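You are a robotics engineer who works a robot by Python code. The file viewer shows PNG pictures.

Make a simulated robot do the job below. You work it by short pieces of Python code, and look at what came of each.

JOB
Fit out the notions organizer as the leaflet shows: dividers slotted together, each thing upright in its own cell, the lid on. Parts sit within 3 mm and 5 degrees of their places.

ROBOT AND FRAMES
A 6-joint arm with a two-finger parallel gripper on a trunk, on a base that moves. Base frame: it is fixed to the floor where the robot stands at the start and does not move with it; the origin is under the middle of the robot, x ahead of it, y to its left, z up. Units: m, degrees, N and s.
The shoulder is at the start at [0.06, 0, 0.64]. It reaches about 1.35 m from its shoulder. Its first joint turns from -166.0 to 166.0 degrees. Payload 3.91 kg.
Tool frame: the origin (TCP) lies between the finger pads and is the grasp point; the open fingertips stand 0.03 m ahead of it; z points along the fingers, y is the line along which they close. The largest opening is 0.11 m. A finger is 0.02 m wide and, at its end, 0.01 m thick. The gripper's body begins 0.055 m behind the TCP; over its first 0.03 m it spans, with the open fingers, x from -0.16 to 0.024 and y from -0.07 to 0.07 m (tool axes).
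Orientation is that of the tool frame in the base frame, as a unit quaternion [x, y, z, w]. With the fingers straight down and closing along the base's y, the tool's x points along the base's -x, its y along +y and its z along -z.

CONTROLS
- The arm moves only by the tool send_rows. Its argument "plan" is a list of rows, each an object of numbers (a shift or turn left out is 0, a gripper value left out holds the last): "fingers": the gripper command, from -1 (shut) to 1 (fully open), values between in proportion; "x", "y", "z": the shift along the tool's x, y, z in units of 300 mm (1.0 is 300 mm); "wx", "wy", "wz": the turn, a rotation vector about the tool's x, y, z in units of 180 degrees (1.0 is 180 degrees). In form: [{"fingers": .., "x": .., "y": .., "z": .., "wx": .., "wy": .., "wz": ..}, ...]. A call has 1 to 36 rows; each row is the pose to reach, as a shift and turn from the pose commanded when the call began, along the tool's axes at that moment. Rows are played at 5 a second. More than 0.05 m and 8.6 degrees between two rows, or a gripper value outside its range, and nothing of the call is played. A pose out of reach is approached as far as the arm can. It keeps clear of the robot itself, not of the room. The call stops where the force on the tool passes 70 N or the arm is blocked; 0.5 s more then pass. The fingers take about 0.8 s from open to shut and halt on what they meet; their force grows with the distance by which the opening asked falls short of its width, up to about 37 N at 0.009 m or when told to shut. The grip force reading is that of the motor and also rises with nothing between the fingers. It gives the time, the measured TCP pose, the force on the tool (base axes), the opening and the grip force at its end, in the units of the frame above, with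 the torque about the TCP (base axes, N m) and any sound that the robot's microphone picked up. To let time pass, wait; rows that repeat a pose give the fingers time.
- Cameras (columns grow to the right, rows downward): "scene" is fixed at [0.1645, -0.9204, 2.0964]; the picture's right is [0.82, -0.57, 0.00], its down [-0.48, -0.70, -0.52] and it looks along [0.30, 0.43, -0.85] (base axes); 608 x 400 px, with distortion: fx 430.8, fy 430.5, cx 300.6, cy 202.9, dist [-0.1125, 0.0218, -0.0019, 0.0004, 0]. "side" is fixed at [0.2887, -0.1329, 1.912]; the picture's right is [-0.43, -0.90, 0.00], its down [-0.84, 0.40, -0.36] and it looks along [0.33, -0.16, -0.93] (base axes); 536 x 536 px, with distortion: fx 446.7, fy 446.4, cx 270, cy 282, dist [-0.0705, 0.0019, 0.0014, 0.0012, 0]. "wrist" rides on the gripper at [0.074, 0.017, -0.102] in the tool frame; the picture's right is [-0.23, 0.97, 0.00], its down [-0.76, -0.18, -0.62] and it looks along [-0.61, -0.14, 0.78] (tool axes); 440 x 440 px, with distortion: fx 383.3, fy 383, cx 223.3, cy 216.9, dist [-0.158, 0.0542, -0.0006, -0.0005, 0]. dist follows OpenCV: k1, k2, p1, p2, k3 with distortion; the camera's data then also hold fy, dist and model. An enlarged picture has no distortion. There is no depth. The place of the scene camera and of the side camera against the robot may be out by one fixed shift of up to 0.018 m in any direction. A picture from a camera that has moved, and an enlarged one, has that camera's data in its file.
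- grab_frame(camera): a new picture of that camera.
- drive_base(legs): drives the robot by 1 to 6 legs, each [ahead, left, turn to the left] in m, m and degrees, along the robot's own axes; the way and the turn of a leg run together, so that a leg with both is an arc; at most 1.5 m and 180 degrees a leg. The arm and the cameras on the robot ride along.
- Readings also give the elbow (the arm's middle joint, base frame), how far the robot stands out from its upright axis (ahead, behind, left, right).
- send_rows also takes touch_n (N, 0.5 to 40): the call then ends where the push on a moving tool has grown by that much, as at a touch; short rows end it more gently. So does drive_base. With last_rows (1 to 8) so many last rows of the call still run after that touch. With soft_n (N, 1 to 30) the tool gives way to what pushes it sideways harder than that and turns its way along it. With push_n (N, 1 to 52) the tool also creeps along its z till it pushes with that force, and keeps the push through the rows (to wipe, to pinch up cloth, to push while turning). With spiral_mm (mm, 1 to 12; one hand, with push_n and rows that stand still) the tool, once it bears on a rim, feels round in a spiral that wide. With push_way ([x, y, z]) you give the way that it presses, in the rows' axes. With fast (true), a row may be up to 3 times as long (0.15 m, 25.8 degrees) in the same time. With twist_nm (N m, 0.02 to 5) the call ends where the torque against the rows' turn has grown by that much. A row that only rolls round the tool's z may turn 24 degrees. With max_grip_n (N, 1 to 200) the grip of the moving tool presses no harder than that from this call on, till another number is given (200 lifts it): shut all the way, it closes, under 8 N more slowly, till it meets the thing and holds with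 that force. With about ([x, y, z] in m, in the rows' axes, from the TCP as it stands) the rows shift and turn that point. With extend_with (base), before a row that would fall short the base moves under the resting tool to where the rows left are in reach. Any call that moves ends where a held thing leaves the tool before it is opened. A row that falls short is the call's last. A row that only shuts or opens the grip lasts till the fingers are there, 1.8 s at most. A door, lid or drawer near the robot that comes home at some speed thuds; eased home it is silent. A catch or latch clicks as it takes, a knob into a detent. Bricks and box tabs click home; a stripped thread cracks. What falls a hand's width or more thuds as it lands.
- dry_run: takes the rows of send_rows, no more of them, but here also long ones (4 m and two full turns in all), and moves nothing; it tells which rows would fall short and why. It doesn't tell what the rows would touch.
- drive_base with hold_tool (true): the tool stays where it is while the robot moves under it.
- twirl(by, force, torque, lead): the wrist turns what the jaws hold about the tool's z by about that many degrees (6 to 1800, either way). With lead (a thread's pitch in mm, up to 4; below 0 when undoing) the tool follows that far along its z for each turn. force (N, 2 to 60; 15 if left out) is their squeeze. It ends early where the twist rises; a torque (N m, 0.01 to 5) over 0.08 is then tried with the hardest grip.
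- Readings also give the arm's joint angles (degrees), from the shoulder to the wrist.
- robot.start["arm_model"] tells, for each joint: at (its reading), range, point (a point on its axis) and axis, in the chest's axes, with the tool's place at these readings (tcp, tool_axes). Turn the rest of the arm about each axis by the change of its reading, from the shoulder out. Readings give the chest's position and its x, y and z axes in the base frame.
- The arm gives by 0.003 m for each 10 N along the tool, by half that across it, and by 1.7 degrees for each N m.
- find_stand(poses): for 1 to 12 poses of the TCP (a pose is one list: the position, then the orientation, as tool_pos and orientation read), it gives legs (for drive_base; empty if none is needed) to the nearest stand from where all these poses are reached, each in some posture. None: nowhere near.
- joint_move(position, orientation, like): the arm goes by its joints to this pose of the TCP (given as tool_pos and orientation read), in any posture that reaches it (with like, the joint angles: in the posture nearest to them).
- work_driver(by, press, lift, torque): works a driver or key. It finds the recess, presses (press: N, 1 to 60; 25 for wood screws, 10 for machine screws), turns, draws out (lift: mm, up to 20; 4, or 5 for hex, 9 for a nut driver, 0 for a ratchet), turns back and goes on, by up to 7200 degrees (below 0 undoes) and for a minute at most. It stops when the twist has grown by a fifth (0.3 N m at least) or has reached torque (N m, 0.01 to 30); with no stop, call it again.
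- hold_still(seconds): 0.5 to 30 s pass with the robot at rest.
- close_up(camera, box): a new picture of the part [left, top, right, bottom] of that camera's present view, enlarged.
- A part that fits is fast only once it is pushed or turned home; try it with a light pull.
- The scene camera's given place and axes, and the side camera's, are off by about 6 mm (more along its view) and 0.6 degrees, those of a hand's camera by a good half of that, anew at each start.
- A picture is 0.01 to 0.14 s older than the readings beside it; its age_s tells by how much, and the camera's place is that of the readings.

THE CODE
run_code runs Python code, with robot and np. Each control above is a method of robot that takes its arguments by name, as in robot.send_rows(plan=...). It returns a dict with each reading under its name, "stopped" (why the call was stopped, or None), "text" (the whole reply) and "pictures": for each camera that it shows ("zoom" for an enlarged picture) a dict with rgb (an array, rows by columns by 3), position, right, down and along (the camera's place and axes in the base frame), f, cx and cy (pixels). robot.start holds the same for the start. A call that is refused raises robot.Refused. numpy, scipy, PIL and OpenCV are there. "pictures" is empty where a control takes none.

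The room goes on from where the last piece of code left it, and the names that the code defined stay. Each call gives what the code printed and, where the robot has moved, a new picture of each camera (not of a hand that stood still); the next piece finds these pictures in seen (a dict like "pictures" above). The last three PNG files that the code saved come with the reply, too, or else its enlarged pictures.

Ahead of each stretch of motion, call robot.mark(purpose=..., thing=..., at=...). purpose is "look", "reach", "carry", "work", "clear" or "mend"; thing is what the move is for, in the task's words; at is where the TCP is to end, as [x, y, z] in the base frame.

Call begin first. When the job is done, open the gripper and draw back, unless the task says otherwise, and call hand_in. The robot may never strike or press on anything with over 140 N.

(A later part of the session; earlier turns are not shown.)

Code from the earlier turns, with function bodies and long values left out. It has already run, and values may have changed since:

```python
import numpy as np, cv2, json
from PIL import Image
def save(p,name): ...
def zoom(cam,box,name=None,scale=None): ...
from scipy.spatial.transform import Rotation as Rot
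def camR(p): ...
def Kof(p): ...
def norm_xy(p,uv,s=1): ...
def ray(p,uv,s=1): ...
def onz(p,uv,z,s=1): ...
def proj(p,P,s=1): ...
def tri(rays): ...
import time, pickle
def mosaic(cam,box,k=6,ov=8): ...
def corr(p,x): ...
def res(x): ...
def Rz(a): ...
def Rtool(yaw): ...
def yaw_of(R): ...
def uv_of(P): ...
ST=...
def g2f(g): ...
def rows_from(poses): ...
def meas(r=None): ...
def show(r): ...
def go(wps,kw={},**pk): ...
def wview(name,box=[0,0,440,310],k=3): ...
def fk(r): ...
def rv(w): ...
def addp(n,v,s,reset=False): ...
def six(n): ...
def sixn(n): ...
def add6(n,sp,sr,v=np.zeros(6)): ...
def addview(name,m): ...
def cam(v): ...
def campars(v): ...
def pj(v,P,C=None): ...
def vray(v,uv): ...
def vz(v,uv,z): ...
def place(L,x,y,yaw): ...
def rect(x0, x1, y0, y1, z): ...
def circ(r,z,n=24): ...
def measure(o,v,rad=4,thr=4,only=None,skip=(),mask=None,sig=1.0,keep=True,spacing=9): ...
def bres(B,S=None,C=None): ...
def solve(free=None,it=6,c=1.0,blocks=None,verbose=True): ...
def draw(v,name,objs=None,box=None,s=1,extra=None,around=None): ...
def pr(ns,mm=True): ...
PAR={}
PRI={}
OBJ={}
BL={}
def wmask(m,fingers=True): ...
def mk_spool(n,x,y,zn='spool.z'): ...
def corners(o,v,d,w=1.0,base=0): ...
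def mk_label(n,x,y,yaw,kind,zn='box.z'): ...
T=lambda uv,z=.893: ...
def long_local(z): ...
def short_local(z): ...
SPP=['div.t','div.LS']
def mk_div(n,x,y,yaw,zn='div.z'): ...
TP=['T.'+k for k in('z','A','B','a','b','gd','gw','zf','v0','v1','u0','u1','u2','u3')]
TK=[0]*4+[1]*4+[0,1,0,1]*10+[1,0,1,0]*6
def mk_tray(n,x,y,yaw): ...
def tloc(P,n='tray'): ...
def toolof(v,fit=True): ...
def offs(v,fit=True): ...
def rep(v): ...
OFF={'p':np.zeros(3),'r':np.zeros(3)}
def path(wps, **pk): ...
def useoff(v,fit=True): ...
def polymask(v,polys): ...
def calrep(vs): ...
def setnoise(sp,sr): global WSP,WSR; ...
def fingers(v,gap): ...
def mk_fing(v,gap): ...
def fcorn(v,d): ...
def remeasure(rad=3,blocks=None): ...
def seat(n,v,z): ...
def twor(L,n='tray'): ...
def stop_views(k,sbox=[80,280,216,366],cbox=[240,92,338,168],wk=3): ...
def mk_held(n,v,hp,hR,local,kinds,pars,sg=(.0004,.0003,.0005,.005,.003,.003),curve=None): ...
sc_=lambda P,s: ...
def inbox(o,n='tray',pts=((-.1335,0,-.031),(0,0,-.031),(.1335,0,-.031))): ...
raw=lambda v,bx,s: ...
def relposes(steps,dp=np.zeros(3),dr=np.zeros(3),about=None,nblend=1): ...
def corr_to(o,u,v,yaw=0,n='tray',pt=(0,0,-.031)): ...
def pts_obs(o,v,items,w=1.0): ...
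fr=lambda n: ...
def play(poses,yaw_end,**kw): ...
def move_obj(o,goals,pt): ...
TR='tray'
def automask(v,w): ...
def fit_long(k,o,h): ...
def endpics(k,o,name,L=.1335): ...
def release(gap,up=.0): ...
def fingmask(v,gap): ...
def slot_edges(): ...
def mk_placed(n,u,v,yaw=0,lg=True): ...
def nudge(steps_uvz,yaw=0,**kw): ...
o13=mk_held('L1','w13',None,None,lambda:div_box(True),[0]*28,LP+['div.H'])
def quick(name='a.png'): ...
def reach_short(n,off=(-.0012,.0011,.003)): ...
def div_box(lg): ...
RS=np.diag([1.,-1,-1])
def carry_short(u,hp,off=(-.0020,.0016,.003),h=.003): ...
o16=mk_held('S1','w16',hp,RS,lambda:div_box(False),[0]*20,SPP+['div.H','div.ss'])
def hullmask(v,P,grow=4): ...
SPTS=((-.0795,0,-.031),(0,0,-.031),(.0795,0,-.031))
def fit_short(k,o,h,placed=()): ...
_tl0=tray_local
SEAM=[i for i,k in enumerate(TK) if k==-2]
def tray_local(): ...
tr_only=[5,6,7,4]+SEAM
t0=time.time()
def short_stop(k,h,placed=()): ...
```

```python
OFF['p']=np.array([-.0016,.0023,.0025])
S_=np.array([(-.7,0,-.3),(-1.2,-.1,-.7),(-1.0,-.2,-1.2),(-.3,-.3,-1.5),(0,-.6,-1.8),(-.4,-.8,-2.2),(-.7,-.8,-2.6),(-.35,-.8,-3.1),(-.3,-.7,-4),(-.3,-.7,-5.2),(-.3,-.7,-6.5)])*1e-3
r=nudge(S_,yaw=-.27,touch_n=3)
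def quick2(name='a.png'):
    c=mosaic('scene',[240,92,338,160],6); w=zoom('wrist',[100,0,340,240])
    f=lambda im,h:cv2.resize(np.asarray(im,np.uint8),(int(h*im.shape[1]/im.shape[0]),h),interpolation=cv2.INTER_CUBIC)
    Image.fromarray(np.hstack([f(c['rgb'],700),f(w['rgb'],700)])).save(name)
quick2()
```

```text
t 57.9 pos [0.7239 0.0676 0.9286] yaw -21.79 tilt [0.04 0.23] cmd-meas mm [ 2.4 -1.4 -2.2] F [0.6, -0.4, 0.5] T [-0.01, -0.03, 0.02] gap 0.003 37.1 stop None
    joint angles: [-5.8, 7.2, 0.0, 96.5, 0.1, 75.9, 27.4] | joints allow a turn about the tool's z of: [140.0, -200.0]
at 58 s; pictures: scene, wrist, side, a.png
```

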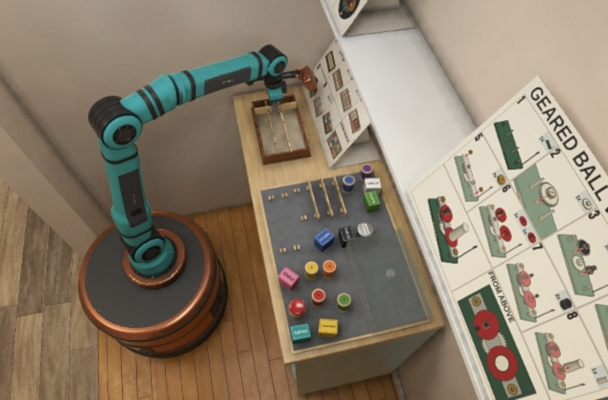

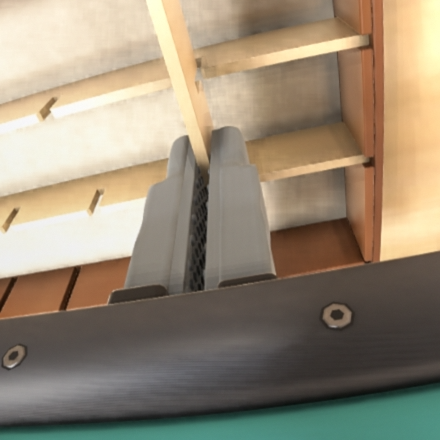

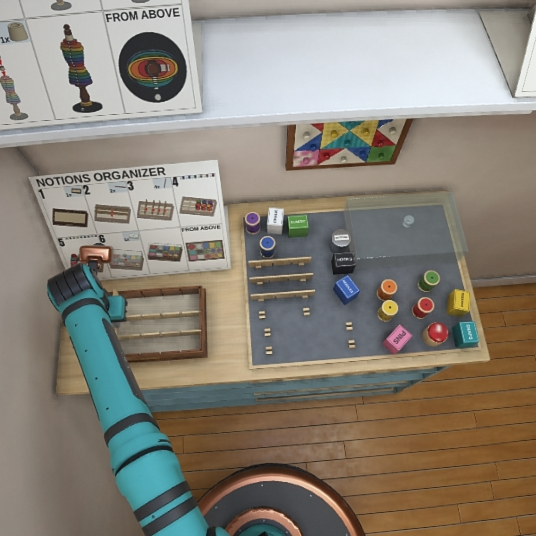

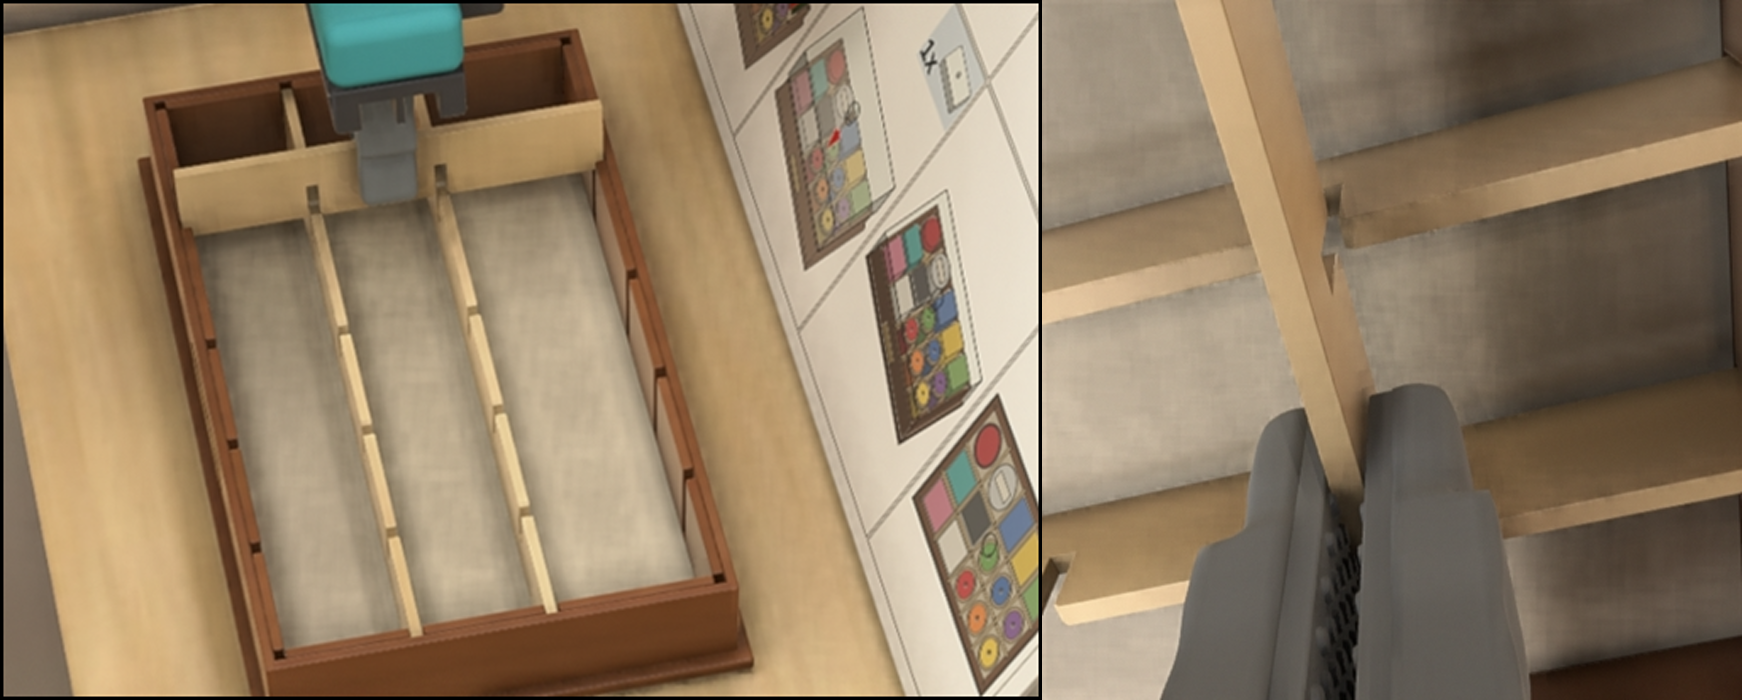

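```python
P=relposes([.003,.004,.004,.003,.002,.002,.003,.004,.003,.002,.001,.001,.001])
robot.mark(purpose='carry',thing='short divider',at=[.724,.068,.898])
r=play(P,ST['yaw'],touch_n=10)
quick2()
```

```text
t 60.7 pos [0.7237 0.067  0.8976] yaw -21.45 tilt [-0.2   0.16] cmd-meas mm [ 2.6 -0.8 -4.2] F [1.7, -1.6, 4.9] T [0.06, 0.2, 0.06] gap 0.003 36.7 stop None
    joint angles: [-5.8, 7.9, 0.0, 98.9, 0.2, 73.1, 27.4] | joints allow a turn about the tool's z of: [140.0, -200.0]
at 61 s; pictures: scene, wrist, side, a.png
```

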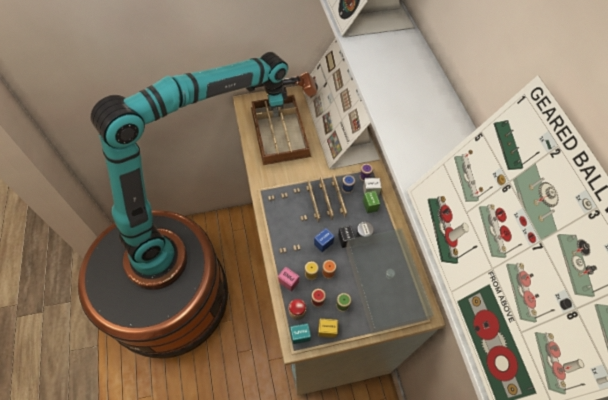

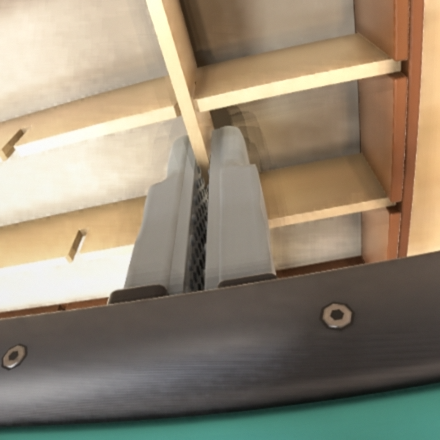

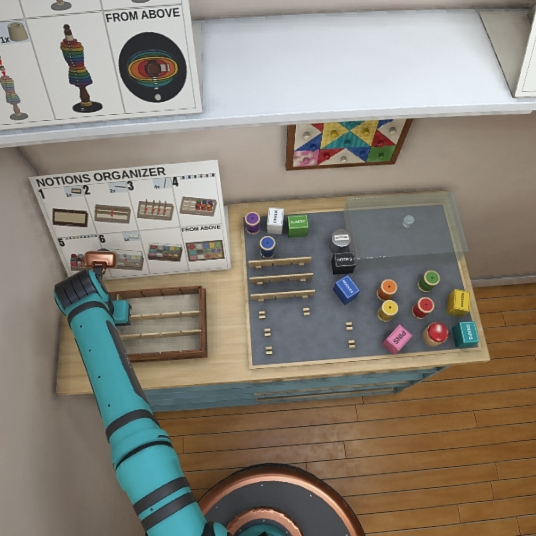

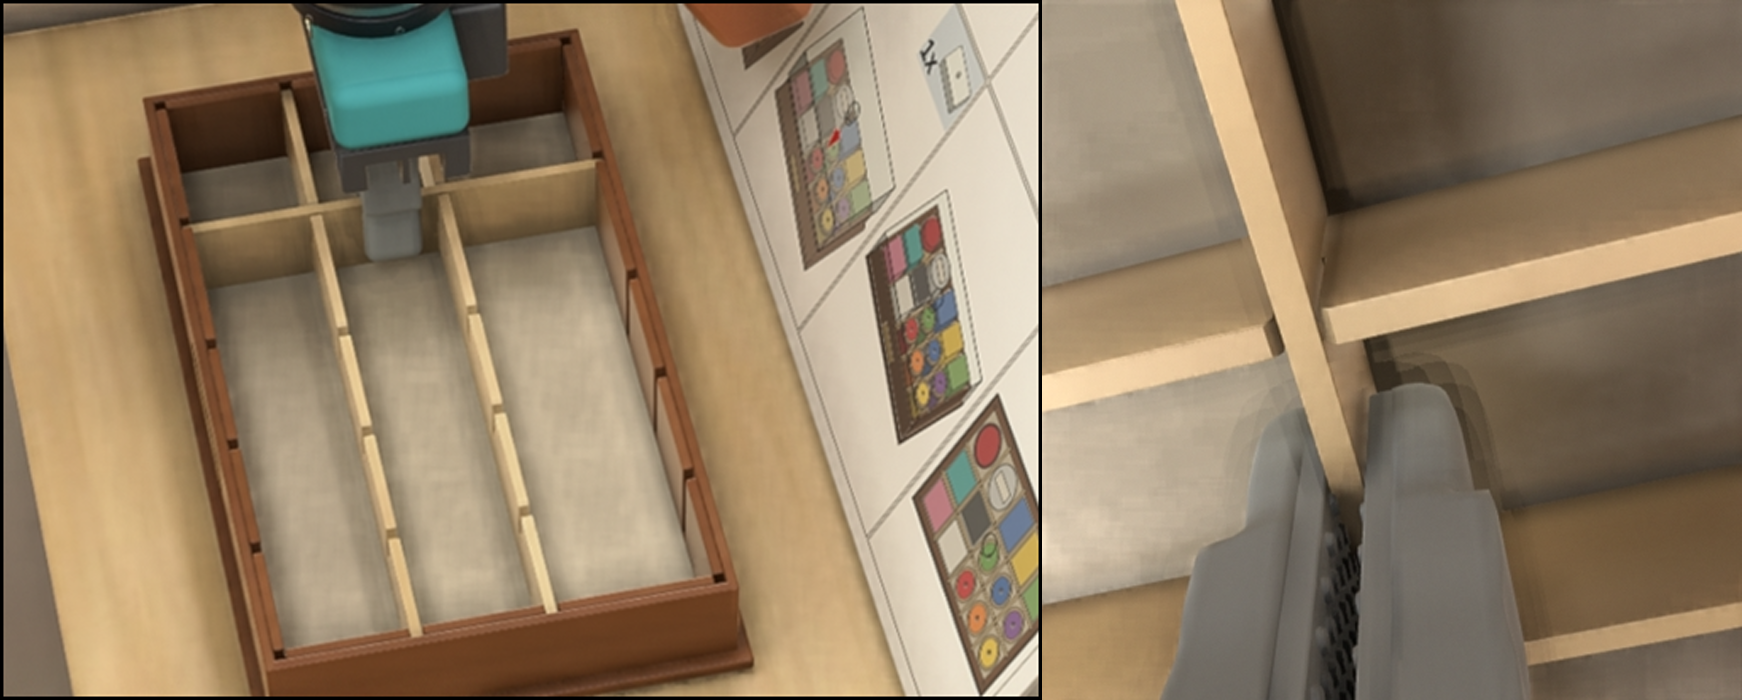

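```python
def grab_short(n,k,gap=.02,off=(-.0012,.0014,.0027)):
    OFF['p']=np.array(off);OFF['r']=np.radians([-.08,-.1,.15])
    ly=np.degrees(PAR[n+'.yaw']); yw=(ly+180+180)%360-180
    tg=np.array([PAR[n+'.x'],PAR[n+'.y'],.8985])+.003*Rz(ly)[:,0]
    robot.mark(purpose='reach',thing='short divider',at=[float(x) for x in tg])
    here=ST['p']+OFF['p']; y0=ST['yaw']
    r=go([(np.r_[here[:2],.97],y0,gap),(np.r_[tg[:2],.97],yw,gap),(tg,yw,gap)],rad=.035,end_step=.005)
    stop_views(k); fingmask('w%d'%k,gap); return tg,yw
def lateral(n,k):
    w='w%d'%k; measure(n,w,rad=22,only=[0,2],thr=5,spacing=14); solve(c=4,free=sixn(w+'_'),blocks=[(n,w)],verbose=False); remeasure(3,[(n,w)]); solve(free=sixn(w+'_'),blocks=[(n,w)])
    hp,hR=seat(n,w,PAR['div.z']); print('seat',hp*1e3,Rot.from_matrix(hR@RS.T).as_rotvec(degrees=True)); rep(w); BL.pop((n,w))
robot.mark(purpose='clear',thing='short divider',at=[.724,.068,.97])
r=play(release(.018,.0015),ST['yaw'])
tg,yw=grab_short('S2',19); lateral('S2',19)
mk_placed('S1t',-.072,0,-90,False)
draw('w19','a.png',objs=['S2','S3','S4']); draw('s19','b.png',objs=['tray','S1t'],s=1.5)
```

```text
t 61.5 pos [0.7227 0.0689 0.8972] yaw -21.79 tilt [ 0.09 -0.13] cmd-meas mm [ 3.6 -2.7 -2.3] F [-0.4, 0.0, -1.1] T [-0.01, -0.02, -0.01] gap 0.018 0.1 stop None
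    joint angles: [-5.9, 7.8, 0.0, 99.2, 0.0, 72.7, 27.5] | joints allow a turn about the tool's z of: [140.0, -200.0]
t 65.8 pos [ 0.6231 -0.335   0.8987] yaw 68.65 tilt [-0.03 -0.16] cmd-meas mm [ 1.   0.3 -2.9] F [0.0, 0.1, -0.2] T [-0.01, -0.05, -0.01] gap 0.0201 0.0 stop None
    joint angles: [30.7, 6.6, 0.0, 100.6, -0.1, 72.5, -99.3] | joints allow a turn about the tool's z of: [270.0, -70.0]
w19 cam in tool [ 0.0723  0.0175 -0.102 ] [-27.3366 -34.5429  98.7203]
fit: n 37 median |r| 0.13 px, >1.5px 0.0%
seat [-3.06    0.038   5.0495] [-0.0729 -0.1883  0.0761]
w19 tool [ 0.6229 -0.3334  0.8992] yaw 68.73 tilt [-0.  -0.2] | act-cmd [-1.18  1.35  3.35] [-0.28 -0.1   0.23] | read-act [ 0.2 -1.6 -0.5] [ 0.04  0.03 -0.08] | fit [-0.51  0.2   0.47  0.23  0.08 -0.13]
at 66 s; pictures: scene, wrist, side, a.png, b.png
```

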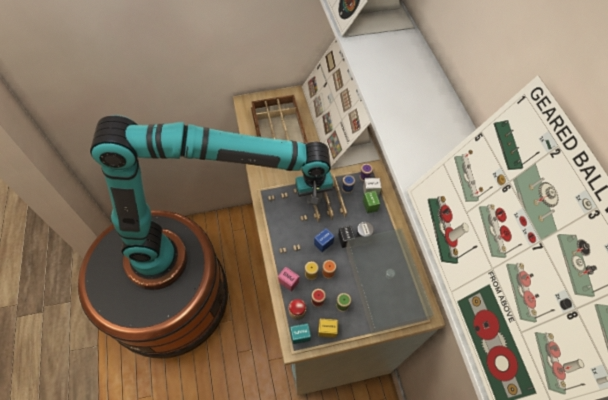

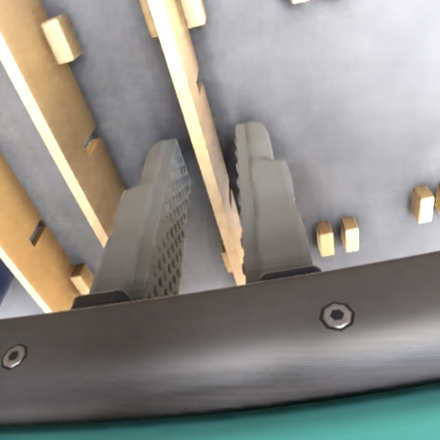

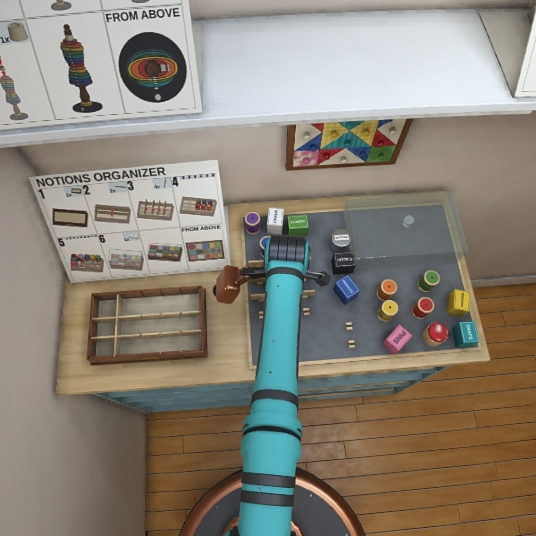

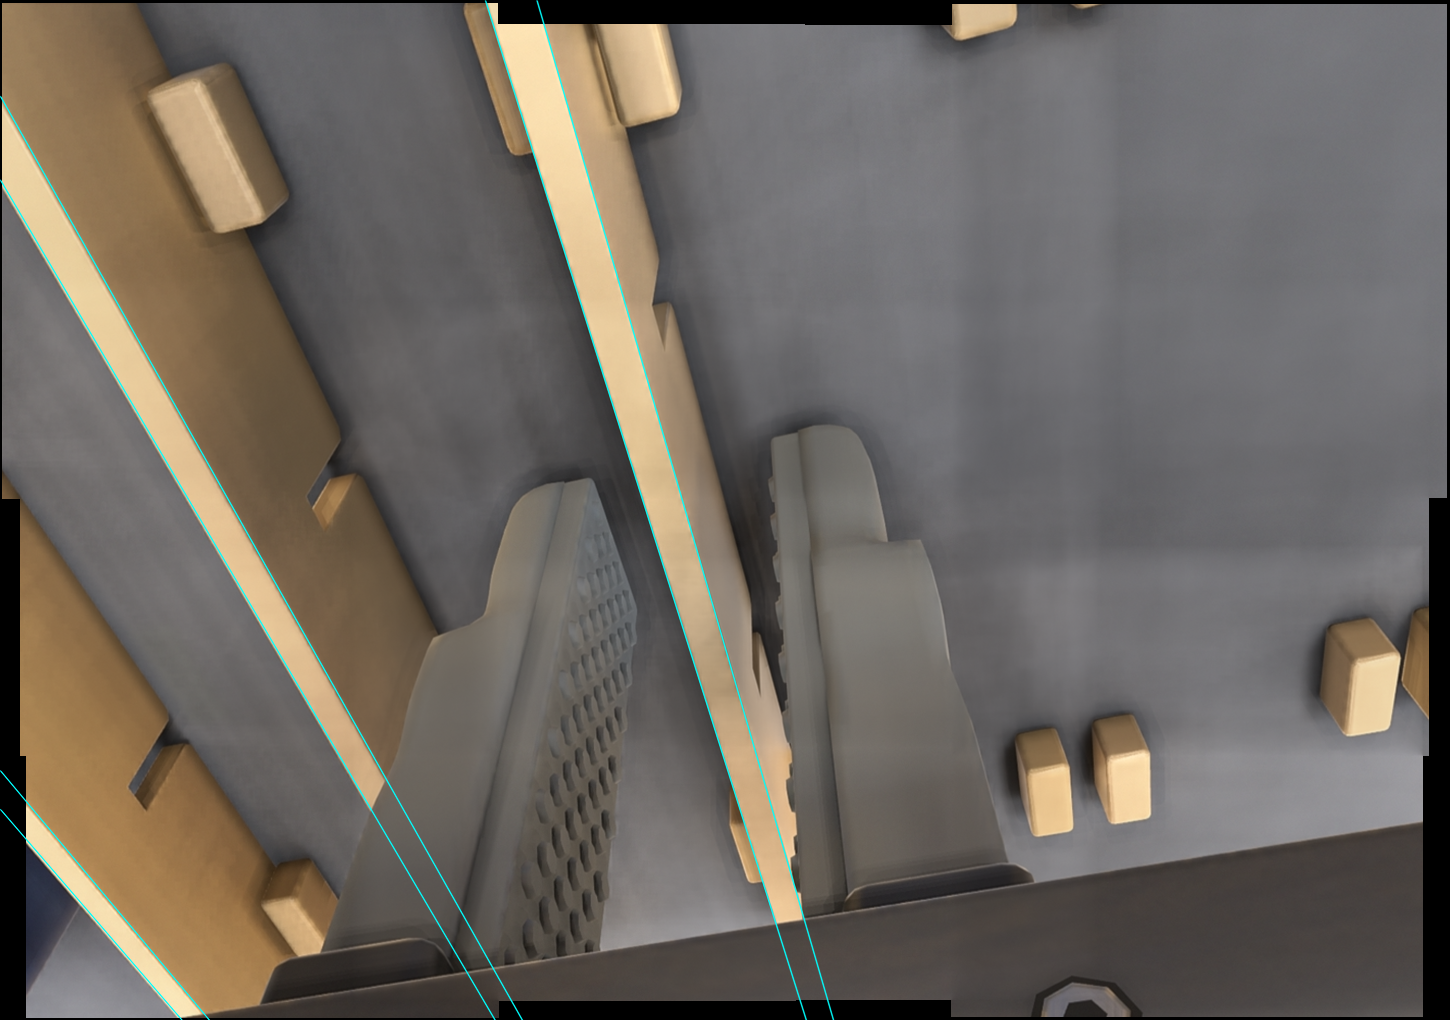

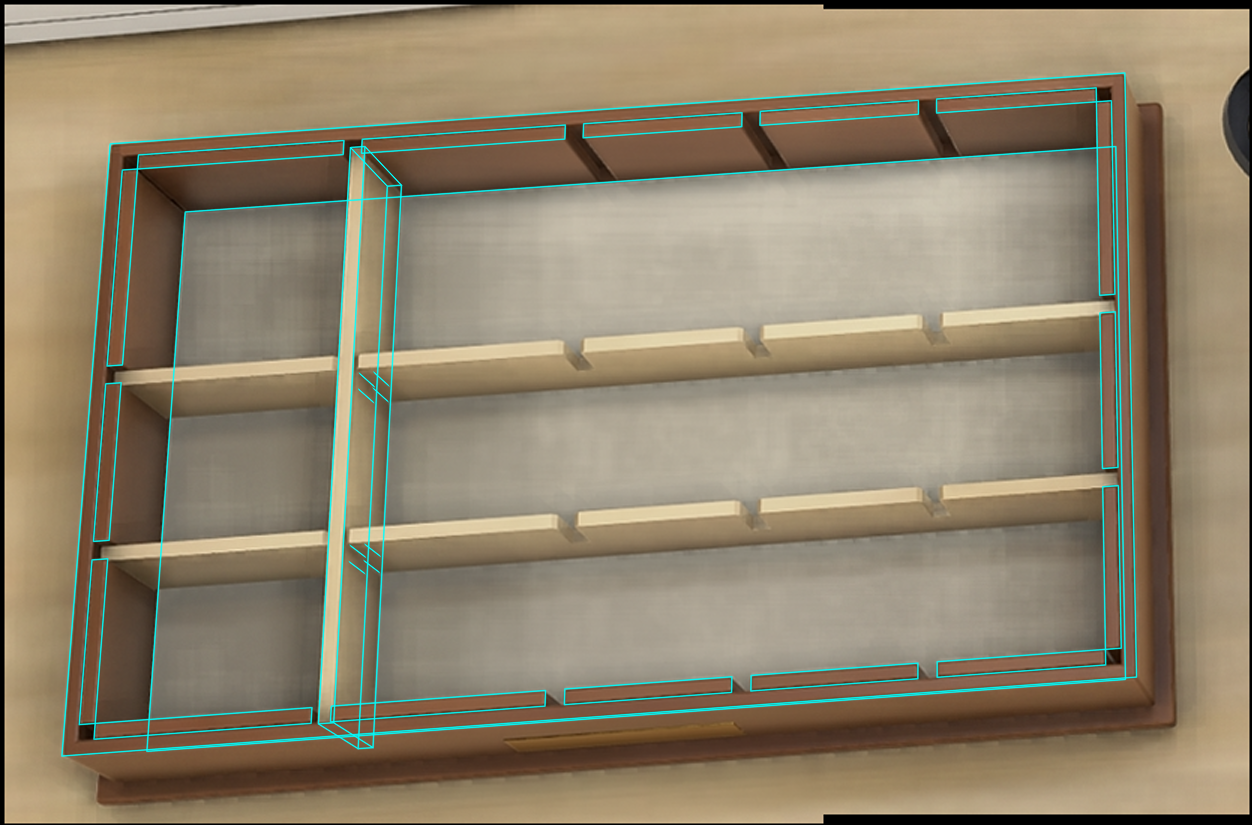

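```python
PLACED=['L1t','L2t']
def refit_placed(k,new=None):
    if new: PLACED.append(new)
    s,c='s%d'%k,'c%d'%k
    for n in PLACED:
        lg=n[0]=='L'
        for key in [key for key in BL if key[0]==n]: BL.pop(key)
        PRI[n+'p2']=(0,.0003);PRI[n+'p4']=(0,.002)
        for rad in(3,2):
            measure(n,s,rad=rad,thr=2,only=(list(range(0,20,2))+[3,20]) if lg else [0,2,3,6],spacing=6);measure(n,c,rad=rad,thr=2,only=list(range(0,20,2)) if lg else [0,2,6],spacing=6);solve(free=sixn(n+'p'),verbose=False)
        print(n,end=' '); inbox(n,TR,((-.1335,0,0),(.1335,0,0)) if lg else((-.0795,0,0),(.0795,0,0)))
refit_placed(19,'S1t')
def carry_short(u,hp,off=(-.0017,.0022,.0027),h=.0035,tilt=.8):
    ty=np.degrees(PAR[TR+'.yaw']); yw=ty+90
    up=ST['p']+OFF['p']; y0=ST['yaw']
    OFF['p']=np.array(off);OFF['r']=np.radians([-.08,-.15,.18]); OFF['tilt']=np.radians(tilt)*Rz(ty)[:,0]
    Rt=rv(OFF['tilt'])@Rtool(yw); tg=twor([u,.0004,PAR['T.z']+h],TR)-Rt@(hp+[0,0,.0318])
    robot.mark(purpose='carry',thing='short divider',at=[float(x) for x in tg])
    W=[(up+[0,0,.075],y0,None),(tg+[0,0,.035],yw,None),(tg,yw,None)]
    P=path(W,acc=.010,end_step=.0035,rad=.04); OFF.pop('tilt')
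    # keep upright till clear of the rack
    r=play(P,yw); r=robot.hold_still(seconds=.6); ST['last']=r; return r
def new_held(h,k,hp):
    mk_held(h,'w%d'%k,hp,RS,lambda:div_box(False),[0]*20,SPP+['div.H','div.ss'],sg=(.0015,.0001,.001,.002,.005,.001))
    for i,v in((1,-.0001),(3,-.001),(5,.0015)): PRI[h+'h%d'%i]=(v,PRI[h+'h%d'%i][1]); PAR[h+'h%d'%i]=v
r=play(release(0.0),ST['yaw'])
hp=np.array([-.0022,0,.004])
r=carry_short(-.012,hp)
new_held('S2',20,hp); o20=short_stop(20,'S2',['S1t']); draw('w20','a.png')
```

```text
L1t in tray (mm): [[-133.54, -29.89, -4.18], [133.46, -29.67, -4.15]] rot [-0.09 -0.01  0.05]
L2t in tray (mm): [[-133.54, 18.13, -4.18], [133.46, 18.18, -4.12]] rot [-0.03 -0.01  0.01]
S1t in tray (mm): [[-71.69, 79.12, -3.66], [-72.12, -79.88, -3.64]] rot [ -0.06   0.05 -90.16]
t 66.9 pos [ 0.6232 -0.3355  0.8982] yaw 68.65 tilt [-0.09 -0.06] cmd-meas mm [ 0.9  0.8 -2.4] F [0.4, 0.2, 1.1] T [0.0, 0.0, 0.0] gap 0.0031 37.0 stop None
    mean force: [-0.17, 0.1, 0.26] | joint angles: [30.8, 6.6, 0.0, 100.5, -0.1, 72.6, -99.3] | joints allow a turn about the tool's z of: [270.0, -70.0]
t 72.3 pos [0.702  0.0122 0.9366] yaw -21.43 tilt [ 0.54 -0.22] cmd-meas mm [ 2.3 -1.7 -1.5] F [0.1, -0.3, -0.5] T [0.03, 0.01, -0.02] gap 0.0031 37.1 stop None
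    joint angles: [-1.2, 4.6, 0.0, 98.8, -0.3, 75.9, 22.6] | joints allow a turn about the tool's z of: [150.0, -190.0]
w20 cam in tool [ 0.0732  0.0176 -0.1027] [-27.4753 -34.4913  98.8137]
fit: n 491 median |r| 0.18 px, >1.5px 1.2%
in tray (mm): [[-12.02, 81.25, 5.63], [-11.92, 1.76, 4.53], [-11.81, -77.73, 3.42]] rot [  0.7    0.55 -89.92]
w20 tool [0.7029 0.0126 0.9376] yaw -21.38 tilt [ 0.55 -0.4 ] | act-cmd [-1.36  2.14  2.53] [-0.19  0.04  0.34] | read-act [-0.9 -0.6 -1. ] [ 0.07  0.03 -0.05] | fit [ 0.13  0.65  0.23 -2.37  0.34  0.25]
S2h0 -1.05(0.09), S2h1 -0.10(0.04), S2h2 -0.39(0.15), S2h3 -1.20(1.16), S2h4 -2.38(2.74), S2h5 1.56(0.80)
   rot vs target [ 0.8  -0.1   0.07]
at 73 s; pictures: scene, wrist, side, c.png, a.png
```

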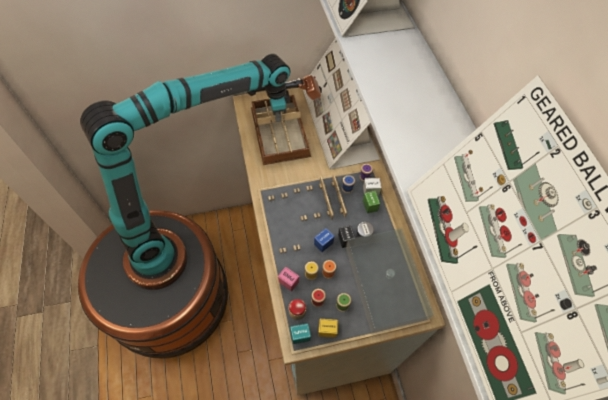

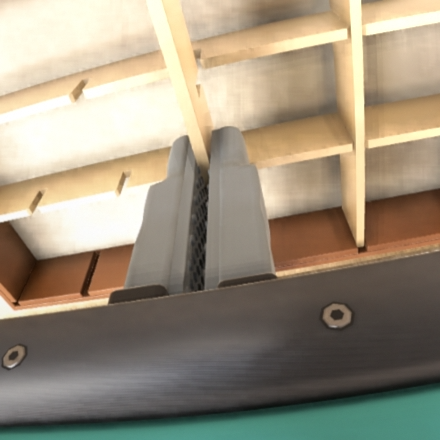

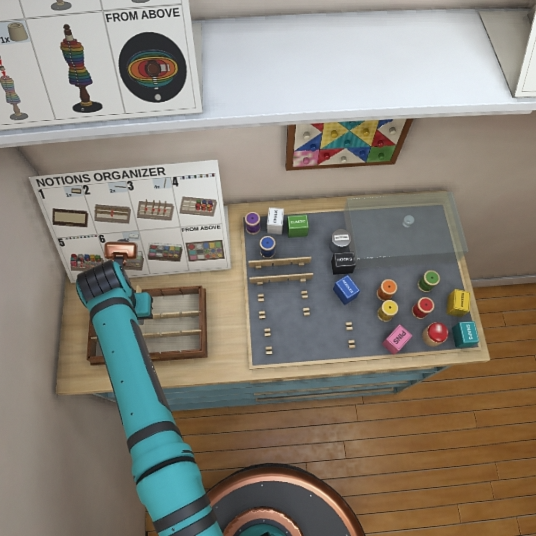

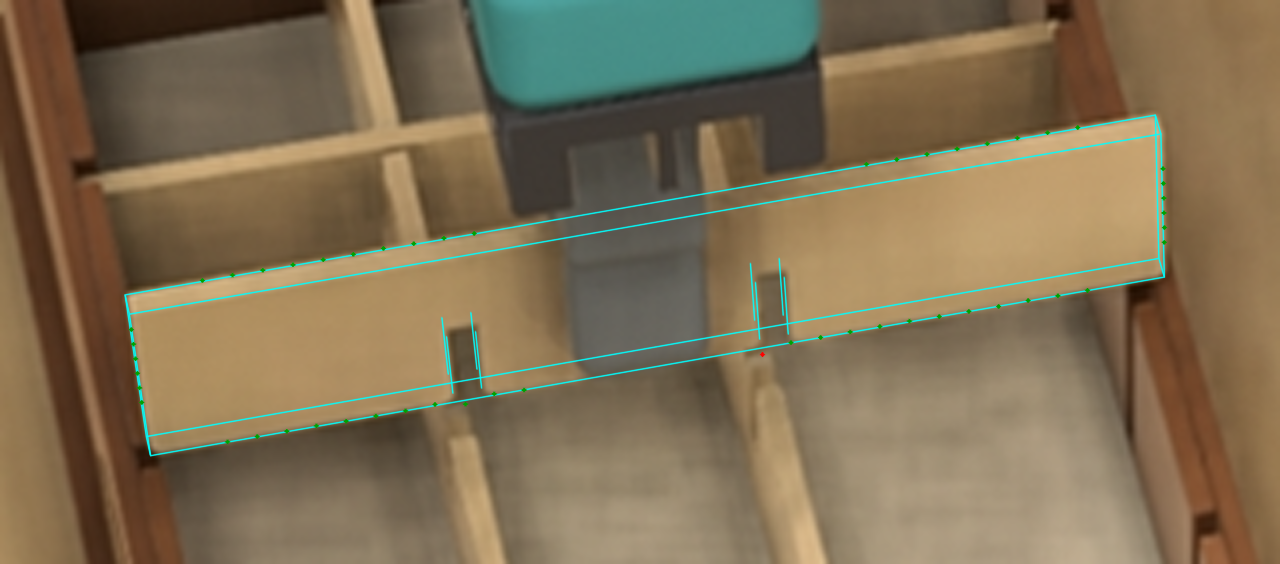

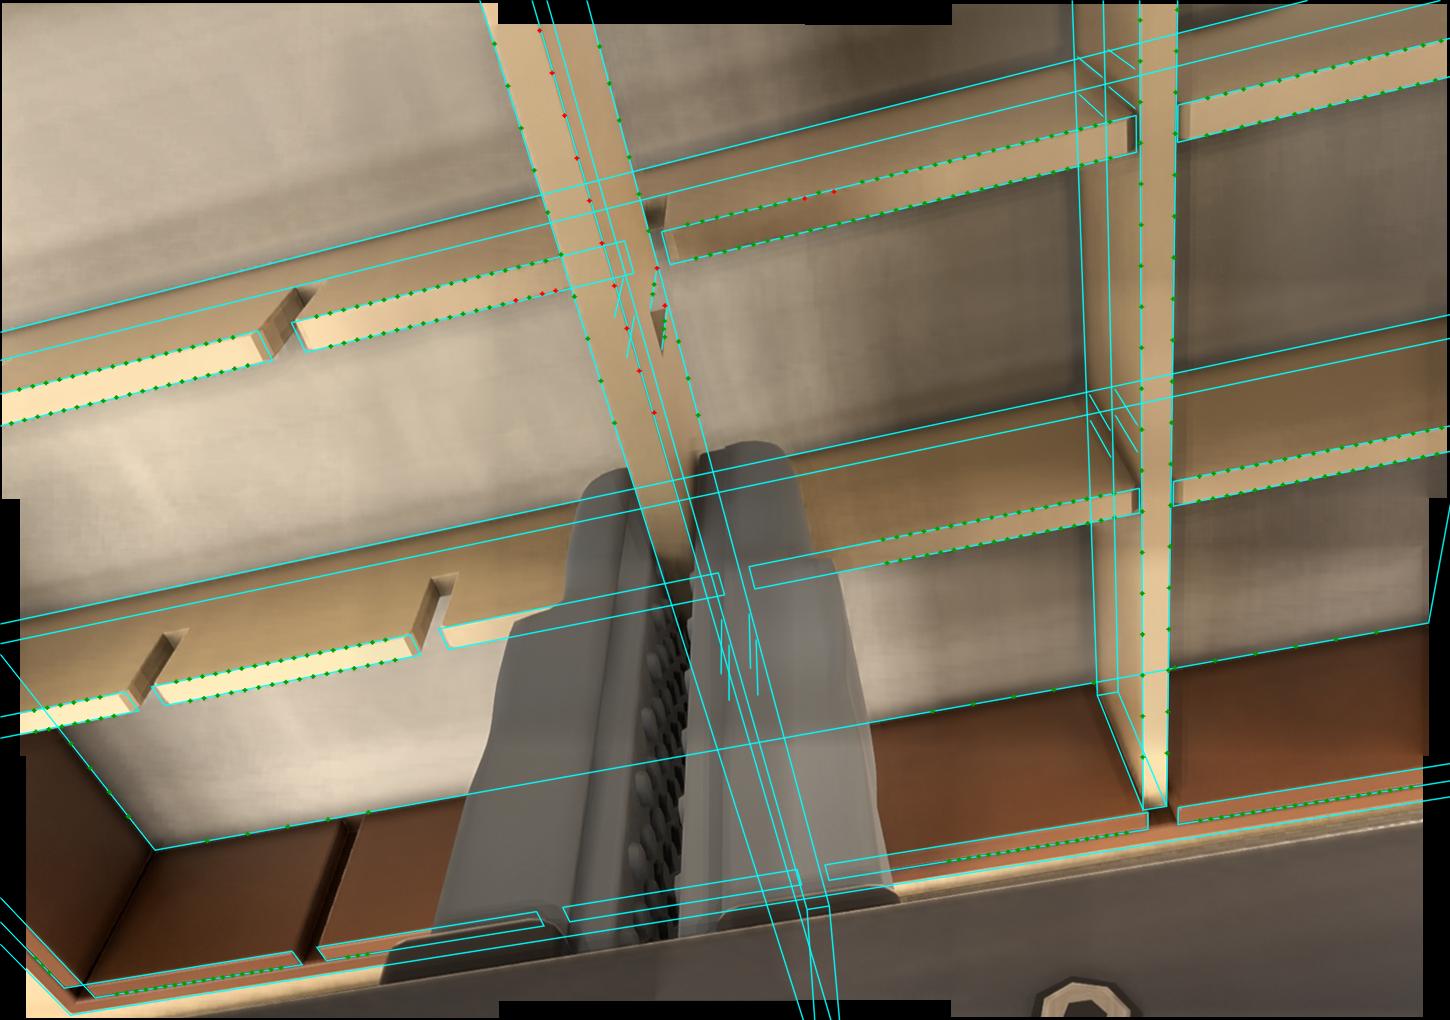

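```python
def entry(o,u,amp=.45):
    p,R=OBJ[o]['pose'](); Q=tloc(p+np.array([(-.0795,0,-.0318),(0,0,-.0318),(.0795,0,-.0318)])@R.T,TR); Q[:,2]-=PAR['T.z']; Q*=1e3
    du,dv=u*1e3-Q[1,0],-Q[1,1]; zb,zf=Q[0,2],Q[2,2]; dy=-np.degrees((Q[2,0]-Q[0,0])/159); print('du dv dyaw zf zb',du,dv,dy,zf,zb)
    zb=max(zb,zf+1.5)
    S=[(du*.6,(dv+.6)*.6,-(zf-.4)*.45),(du,dv+.6,-(zf-.4)*.85),(du+amp,dv+.6,-zf+.1),(du,dv+.4,-zf-.6),(du-amp,dv+.1,-zf-1.1),(du,dv-.1,-zb+.2),(du+amp*.7,dv-.2,-zb-.4),(du,dv-.2,-zb-1),(du-amp*.5,dv-.1,-zb-1.7),(du,dv,-zb-2.7),(du,dv,-zb-4)]
    r=nudge(np.array(S)*1e-3,yaw=dy,touch_n=3.2); return r,Q[1,2]-zb-4,np.degrees((Q[0,2]-Q[2,2])/159)
r,zc,pitch=entry(o20,-.012); print(zc,pitch); quick2()
```

```text
du dv dyaw zf zb -0.08587772409841321 -1.7713178575704394 -0.07423398615393462 2.62452437833538 4.8330599981474265
t 75.6 pos [0.7011 0.0129 0.9276] yaw -21.43 tilt [ 0.52 -0.33] cmd-meas mm [ 1.6 -1.7 -1.3] F [-0.5, -0.1, -0.1] T [-0.02, 0.01, 0.01] gap 0.0031 37.3 stop None
    joint angles: [-1.2, 4.5, 0.0, 99.8, -0.3, 75.0, 22.7] | joints allow a turn about the tool's z of: [150.0, -190.0]
-5.104267809906023 0.795847609556853
at 76 s; pictures: scene, wrist, side, a.png
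```

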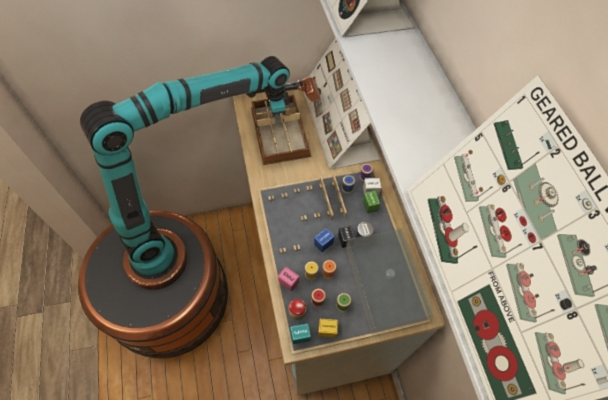

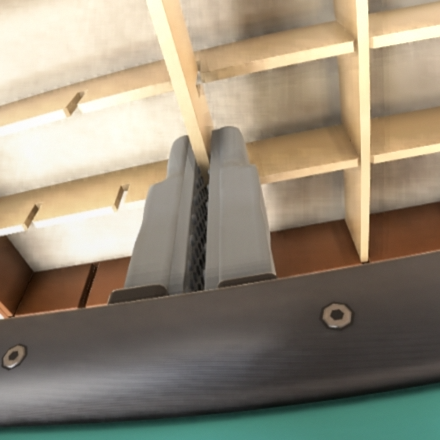

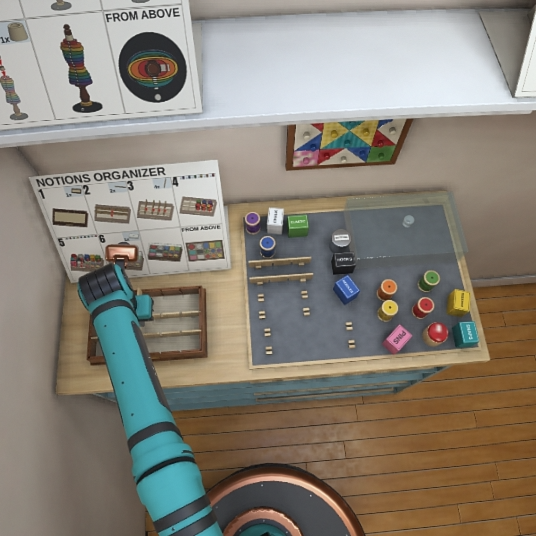

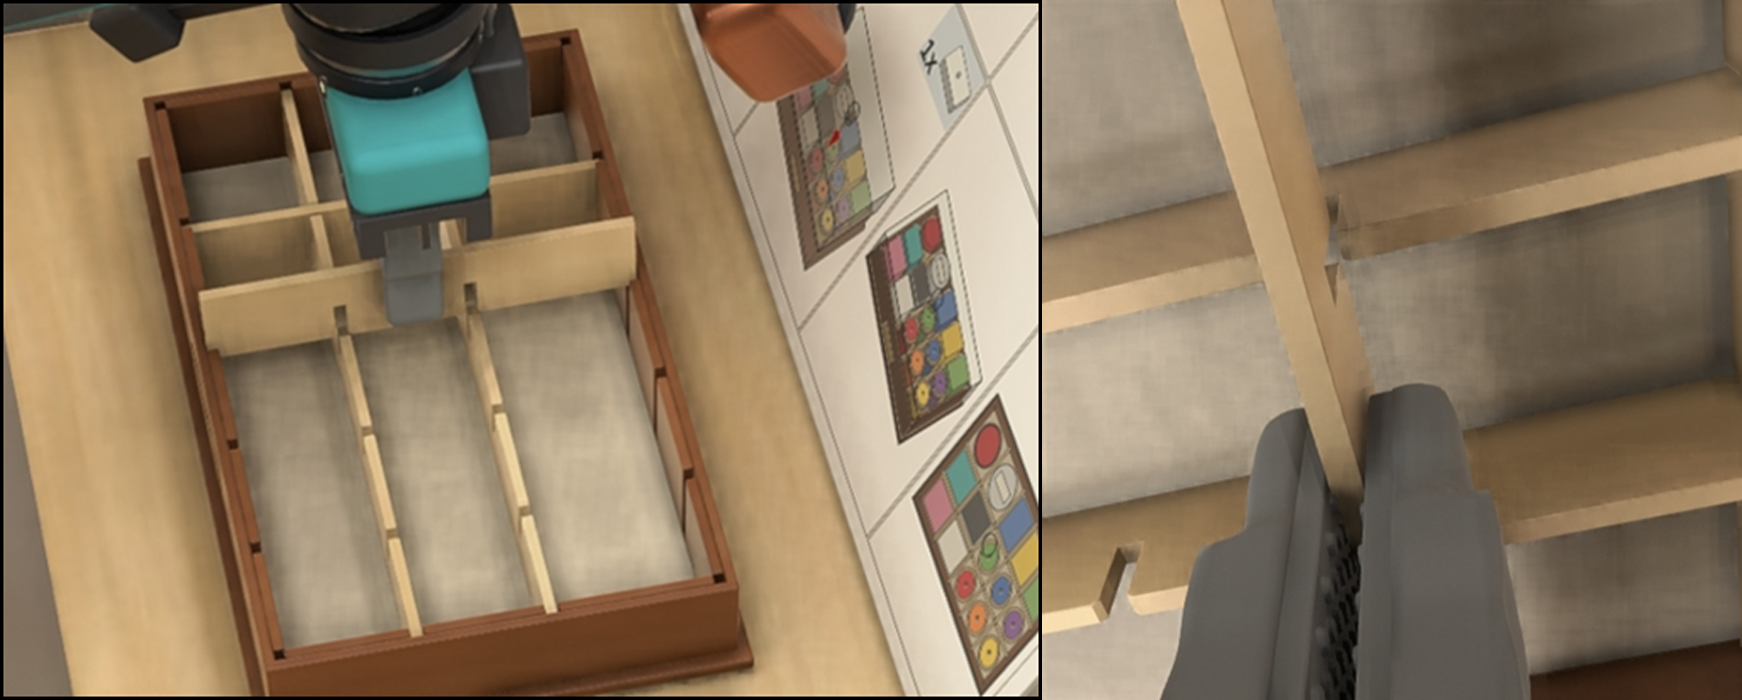

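```python
def seat_down(zc,pitch):
    D=35.8+zc+1.6; st=np.array([3,4,4,3,2,2,3,4,3,2,1,1,1.]); st*=D/st.sum()
    dr=-np.radians(pitch)*Rz(np.degrees(PAR[TR+'.yaw']))[:,0]
    P=relposes(st*1e-3,np.zeros(3),dr,np.array([0,0,-.034]),nblend=4)
    robot.mark(purpose='carry',thing='short divider',at=[float(x) for x in P[-1][0]+OFF['p']])
    return play(P,ST['yaw'],touch_n=10)
r=seat_down(zc,pitch); quick2()
```

```text
t 78.4 pos [0.6998 0.0129 0.898 ] yaw -21.56 tilt [-0.09  0.13] cmd-meas mm [ 3.3 -1.9 -4. ] F [0.7, 0.5, 3.5] T [0.08, 0.13, -0.02] gap 0.0031 36.6 stop None
    joint angles: [-1.1, 5.4, 0.0, 102.0, 0.1, 72.5, 22.6] | joints allow a turn about the tool's z of: [150.0, -190.0]
at 78 s; pictures: scene, wrist, side, a.png
```

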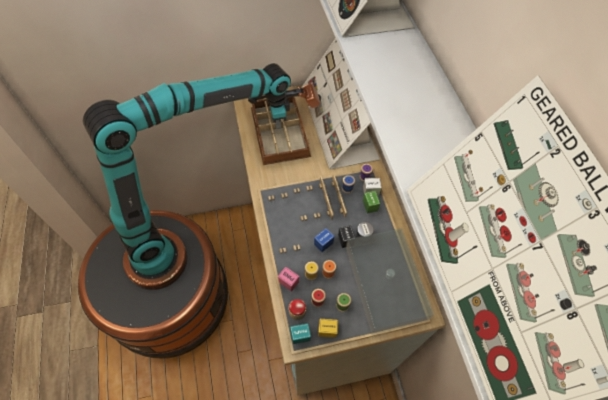

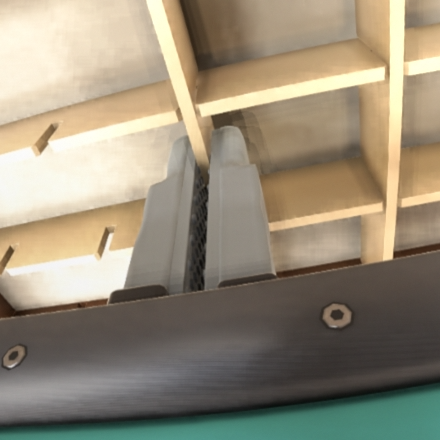

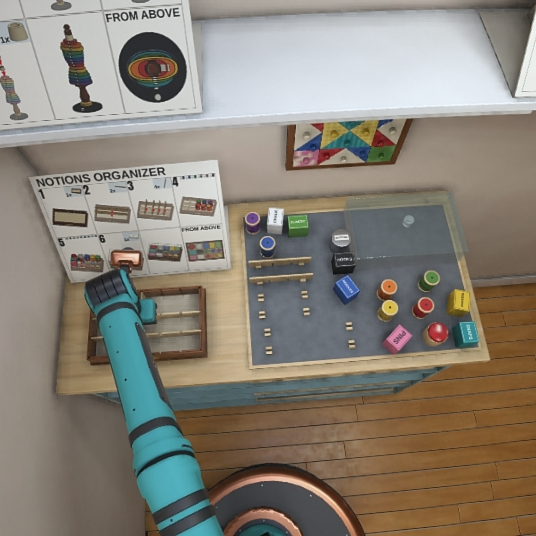

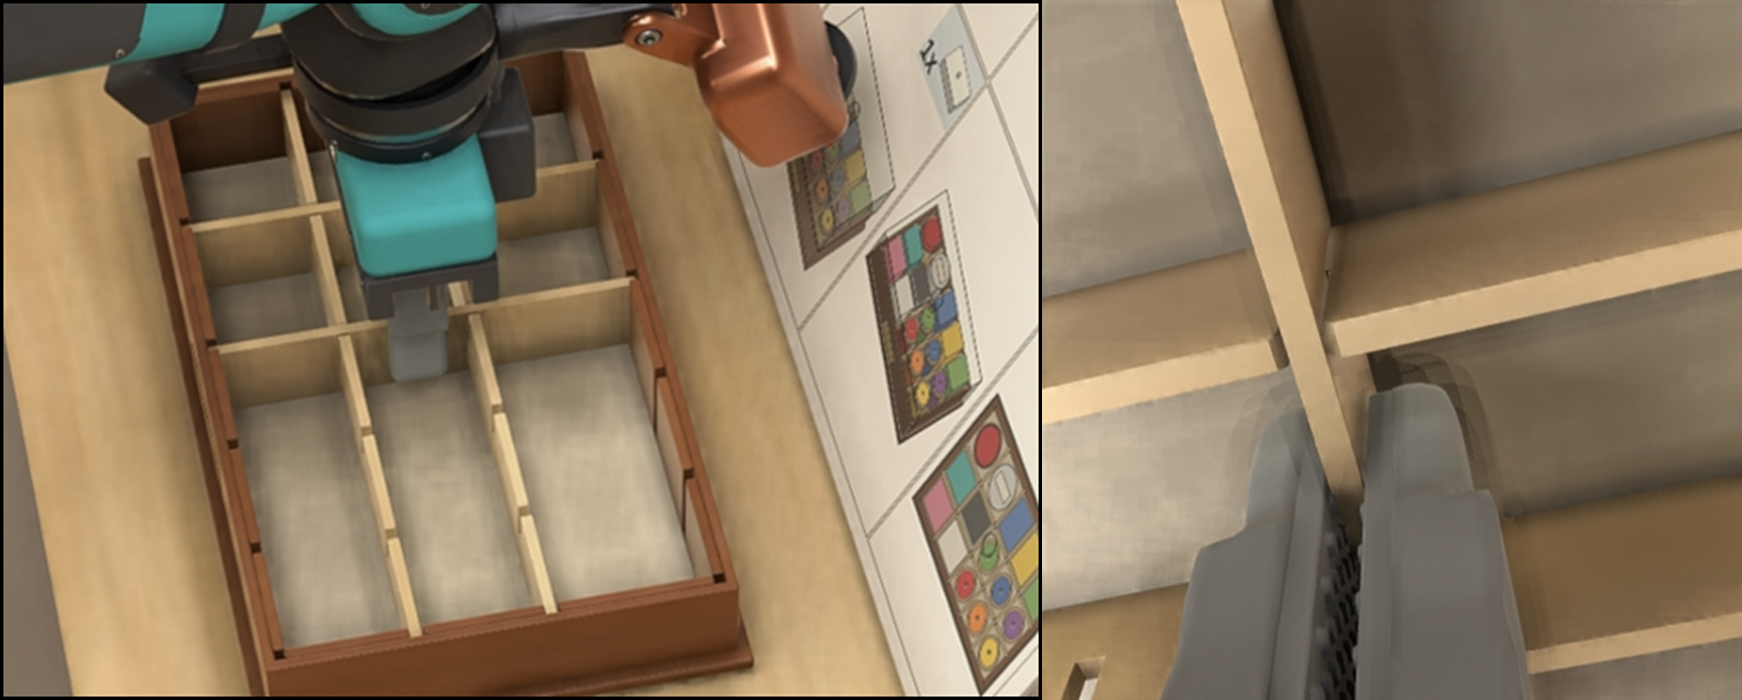

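```python
robot.mark(purpose='clear',thing='short divider',at=[.70,.013,.97])
r=play(release(.018,.0015),ST['yaw'])
tg,yw=grab_short('S3',21); lateral('S3',21)
mk_placed('S2t',-.012,0,-90,False); refit_placed(21,'S2t')
draw('w21','a.png',objs=['S3','S4'],s=.7); draw('s21','b.png',objs=['tray'],s=1.2)
```

```text
t 79.0 pos [0.7    0.0134 0.8976] yaw -21.56 tilt [-0.2   0.16] cmd-meas mm [ 3.1 -2.4 -2.1] F [0.1, 0.2, -0.3] T [0.01, 0.02, 0.01] gap 0.0181 0.1 stop None
    joint angles: [-1.1, 5.4, 0.0, 102.0, 0.1, 72.5, 22.6] | joints allow a turn about the tool's z of: [150.0, -190.0]
t 83.7 pos [ 0.6653 -0.3452  0.8992] yaw -111.19 tilt [0.03 0.16] cmd-meas mm [ 2.9 -0.3 -3.4] F [0.3, 0.8, 0.6] T [0.02, 0.0, -0.03] gap 0.0202 0.0 stop None
    joint angles: [29.7, 10.7, 0.0, 95.3, 0.2, 73.9, 81.4] | joints allow a turn about the tool's z of: [90.0, -250.0]
w21 cam in tool [ 0.0746  0.0183 -0.1018] [-27.3649 -34.5531  98.6752]
fit: n 37 median |r| 0.24 px, >1.5px 0.0%
seat [-2.1346 -0.4097  5.7802] [-0.0844 -0.1602  0.258 ]
w21 tool [ 0.667  -0.3451  0.8999] yaw -111.05 tilt [-0.02  0.18] | act-cmd [-1.14  0.43  4.08] [ 0.1  -0.08  0.41] | read-act [-1.7 -0.1 -0.7] [-0.02 -0.05 -0.14] | fit [ 0.42 -0.16  0.86 -0.22  0.02  0.18]
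L1t in tray (mm): [[-133.59, -30.11, -4.14], [133.41, -29.9, -4.16]] rot [-0.11  0.    0.04]
L2t in tray (mm): [[-133.59, 17.91, -4.15], [133.41, 18.04, -4.09]] rot [-0.03 -0.01  0.03]
S1t in tray (mm): [[-71.71, 79.12, -3.66], [-72.12, -79.88, -3.65]] rot [ -0.05   0.04 -90.15]
S2t in tray (mm): [[-11.99, 79.2, -3.73], [-12.02, -79.8, -3.73]] rot [  0.     0.   -90.01]
at 84 s; pictures: scene, wrist, side, a.png, b.png
```

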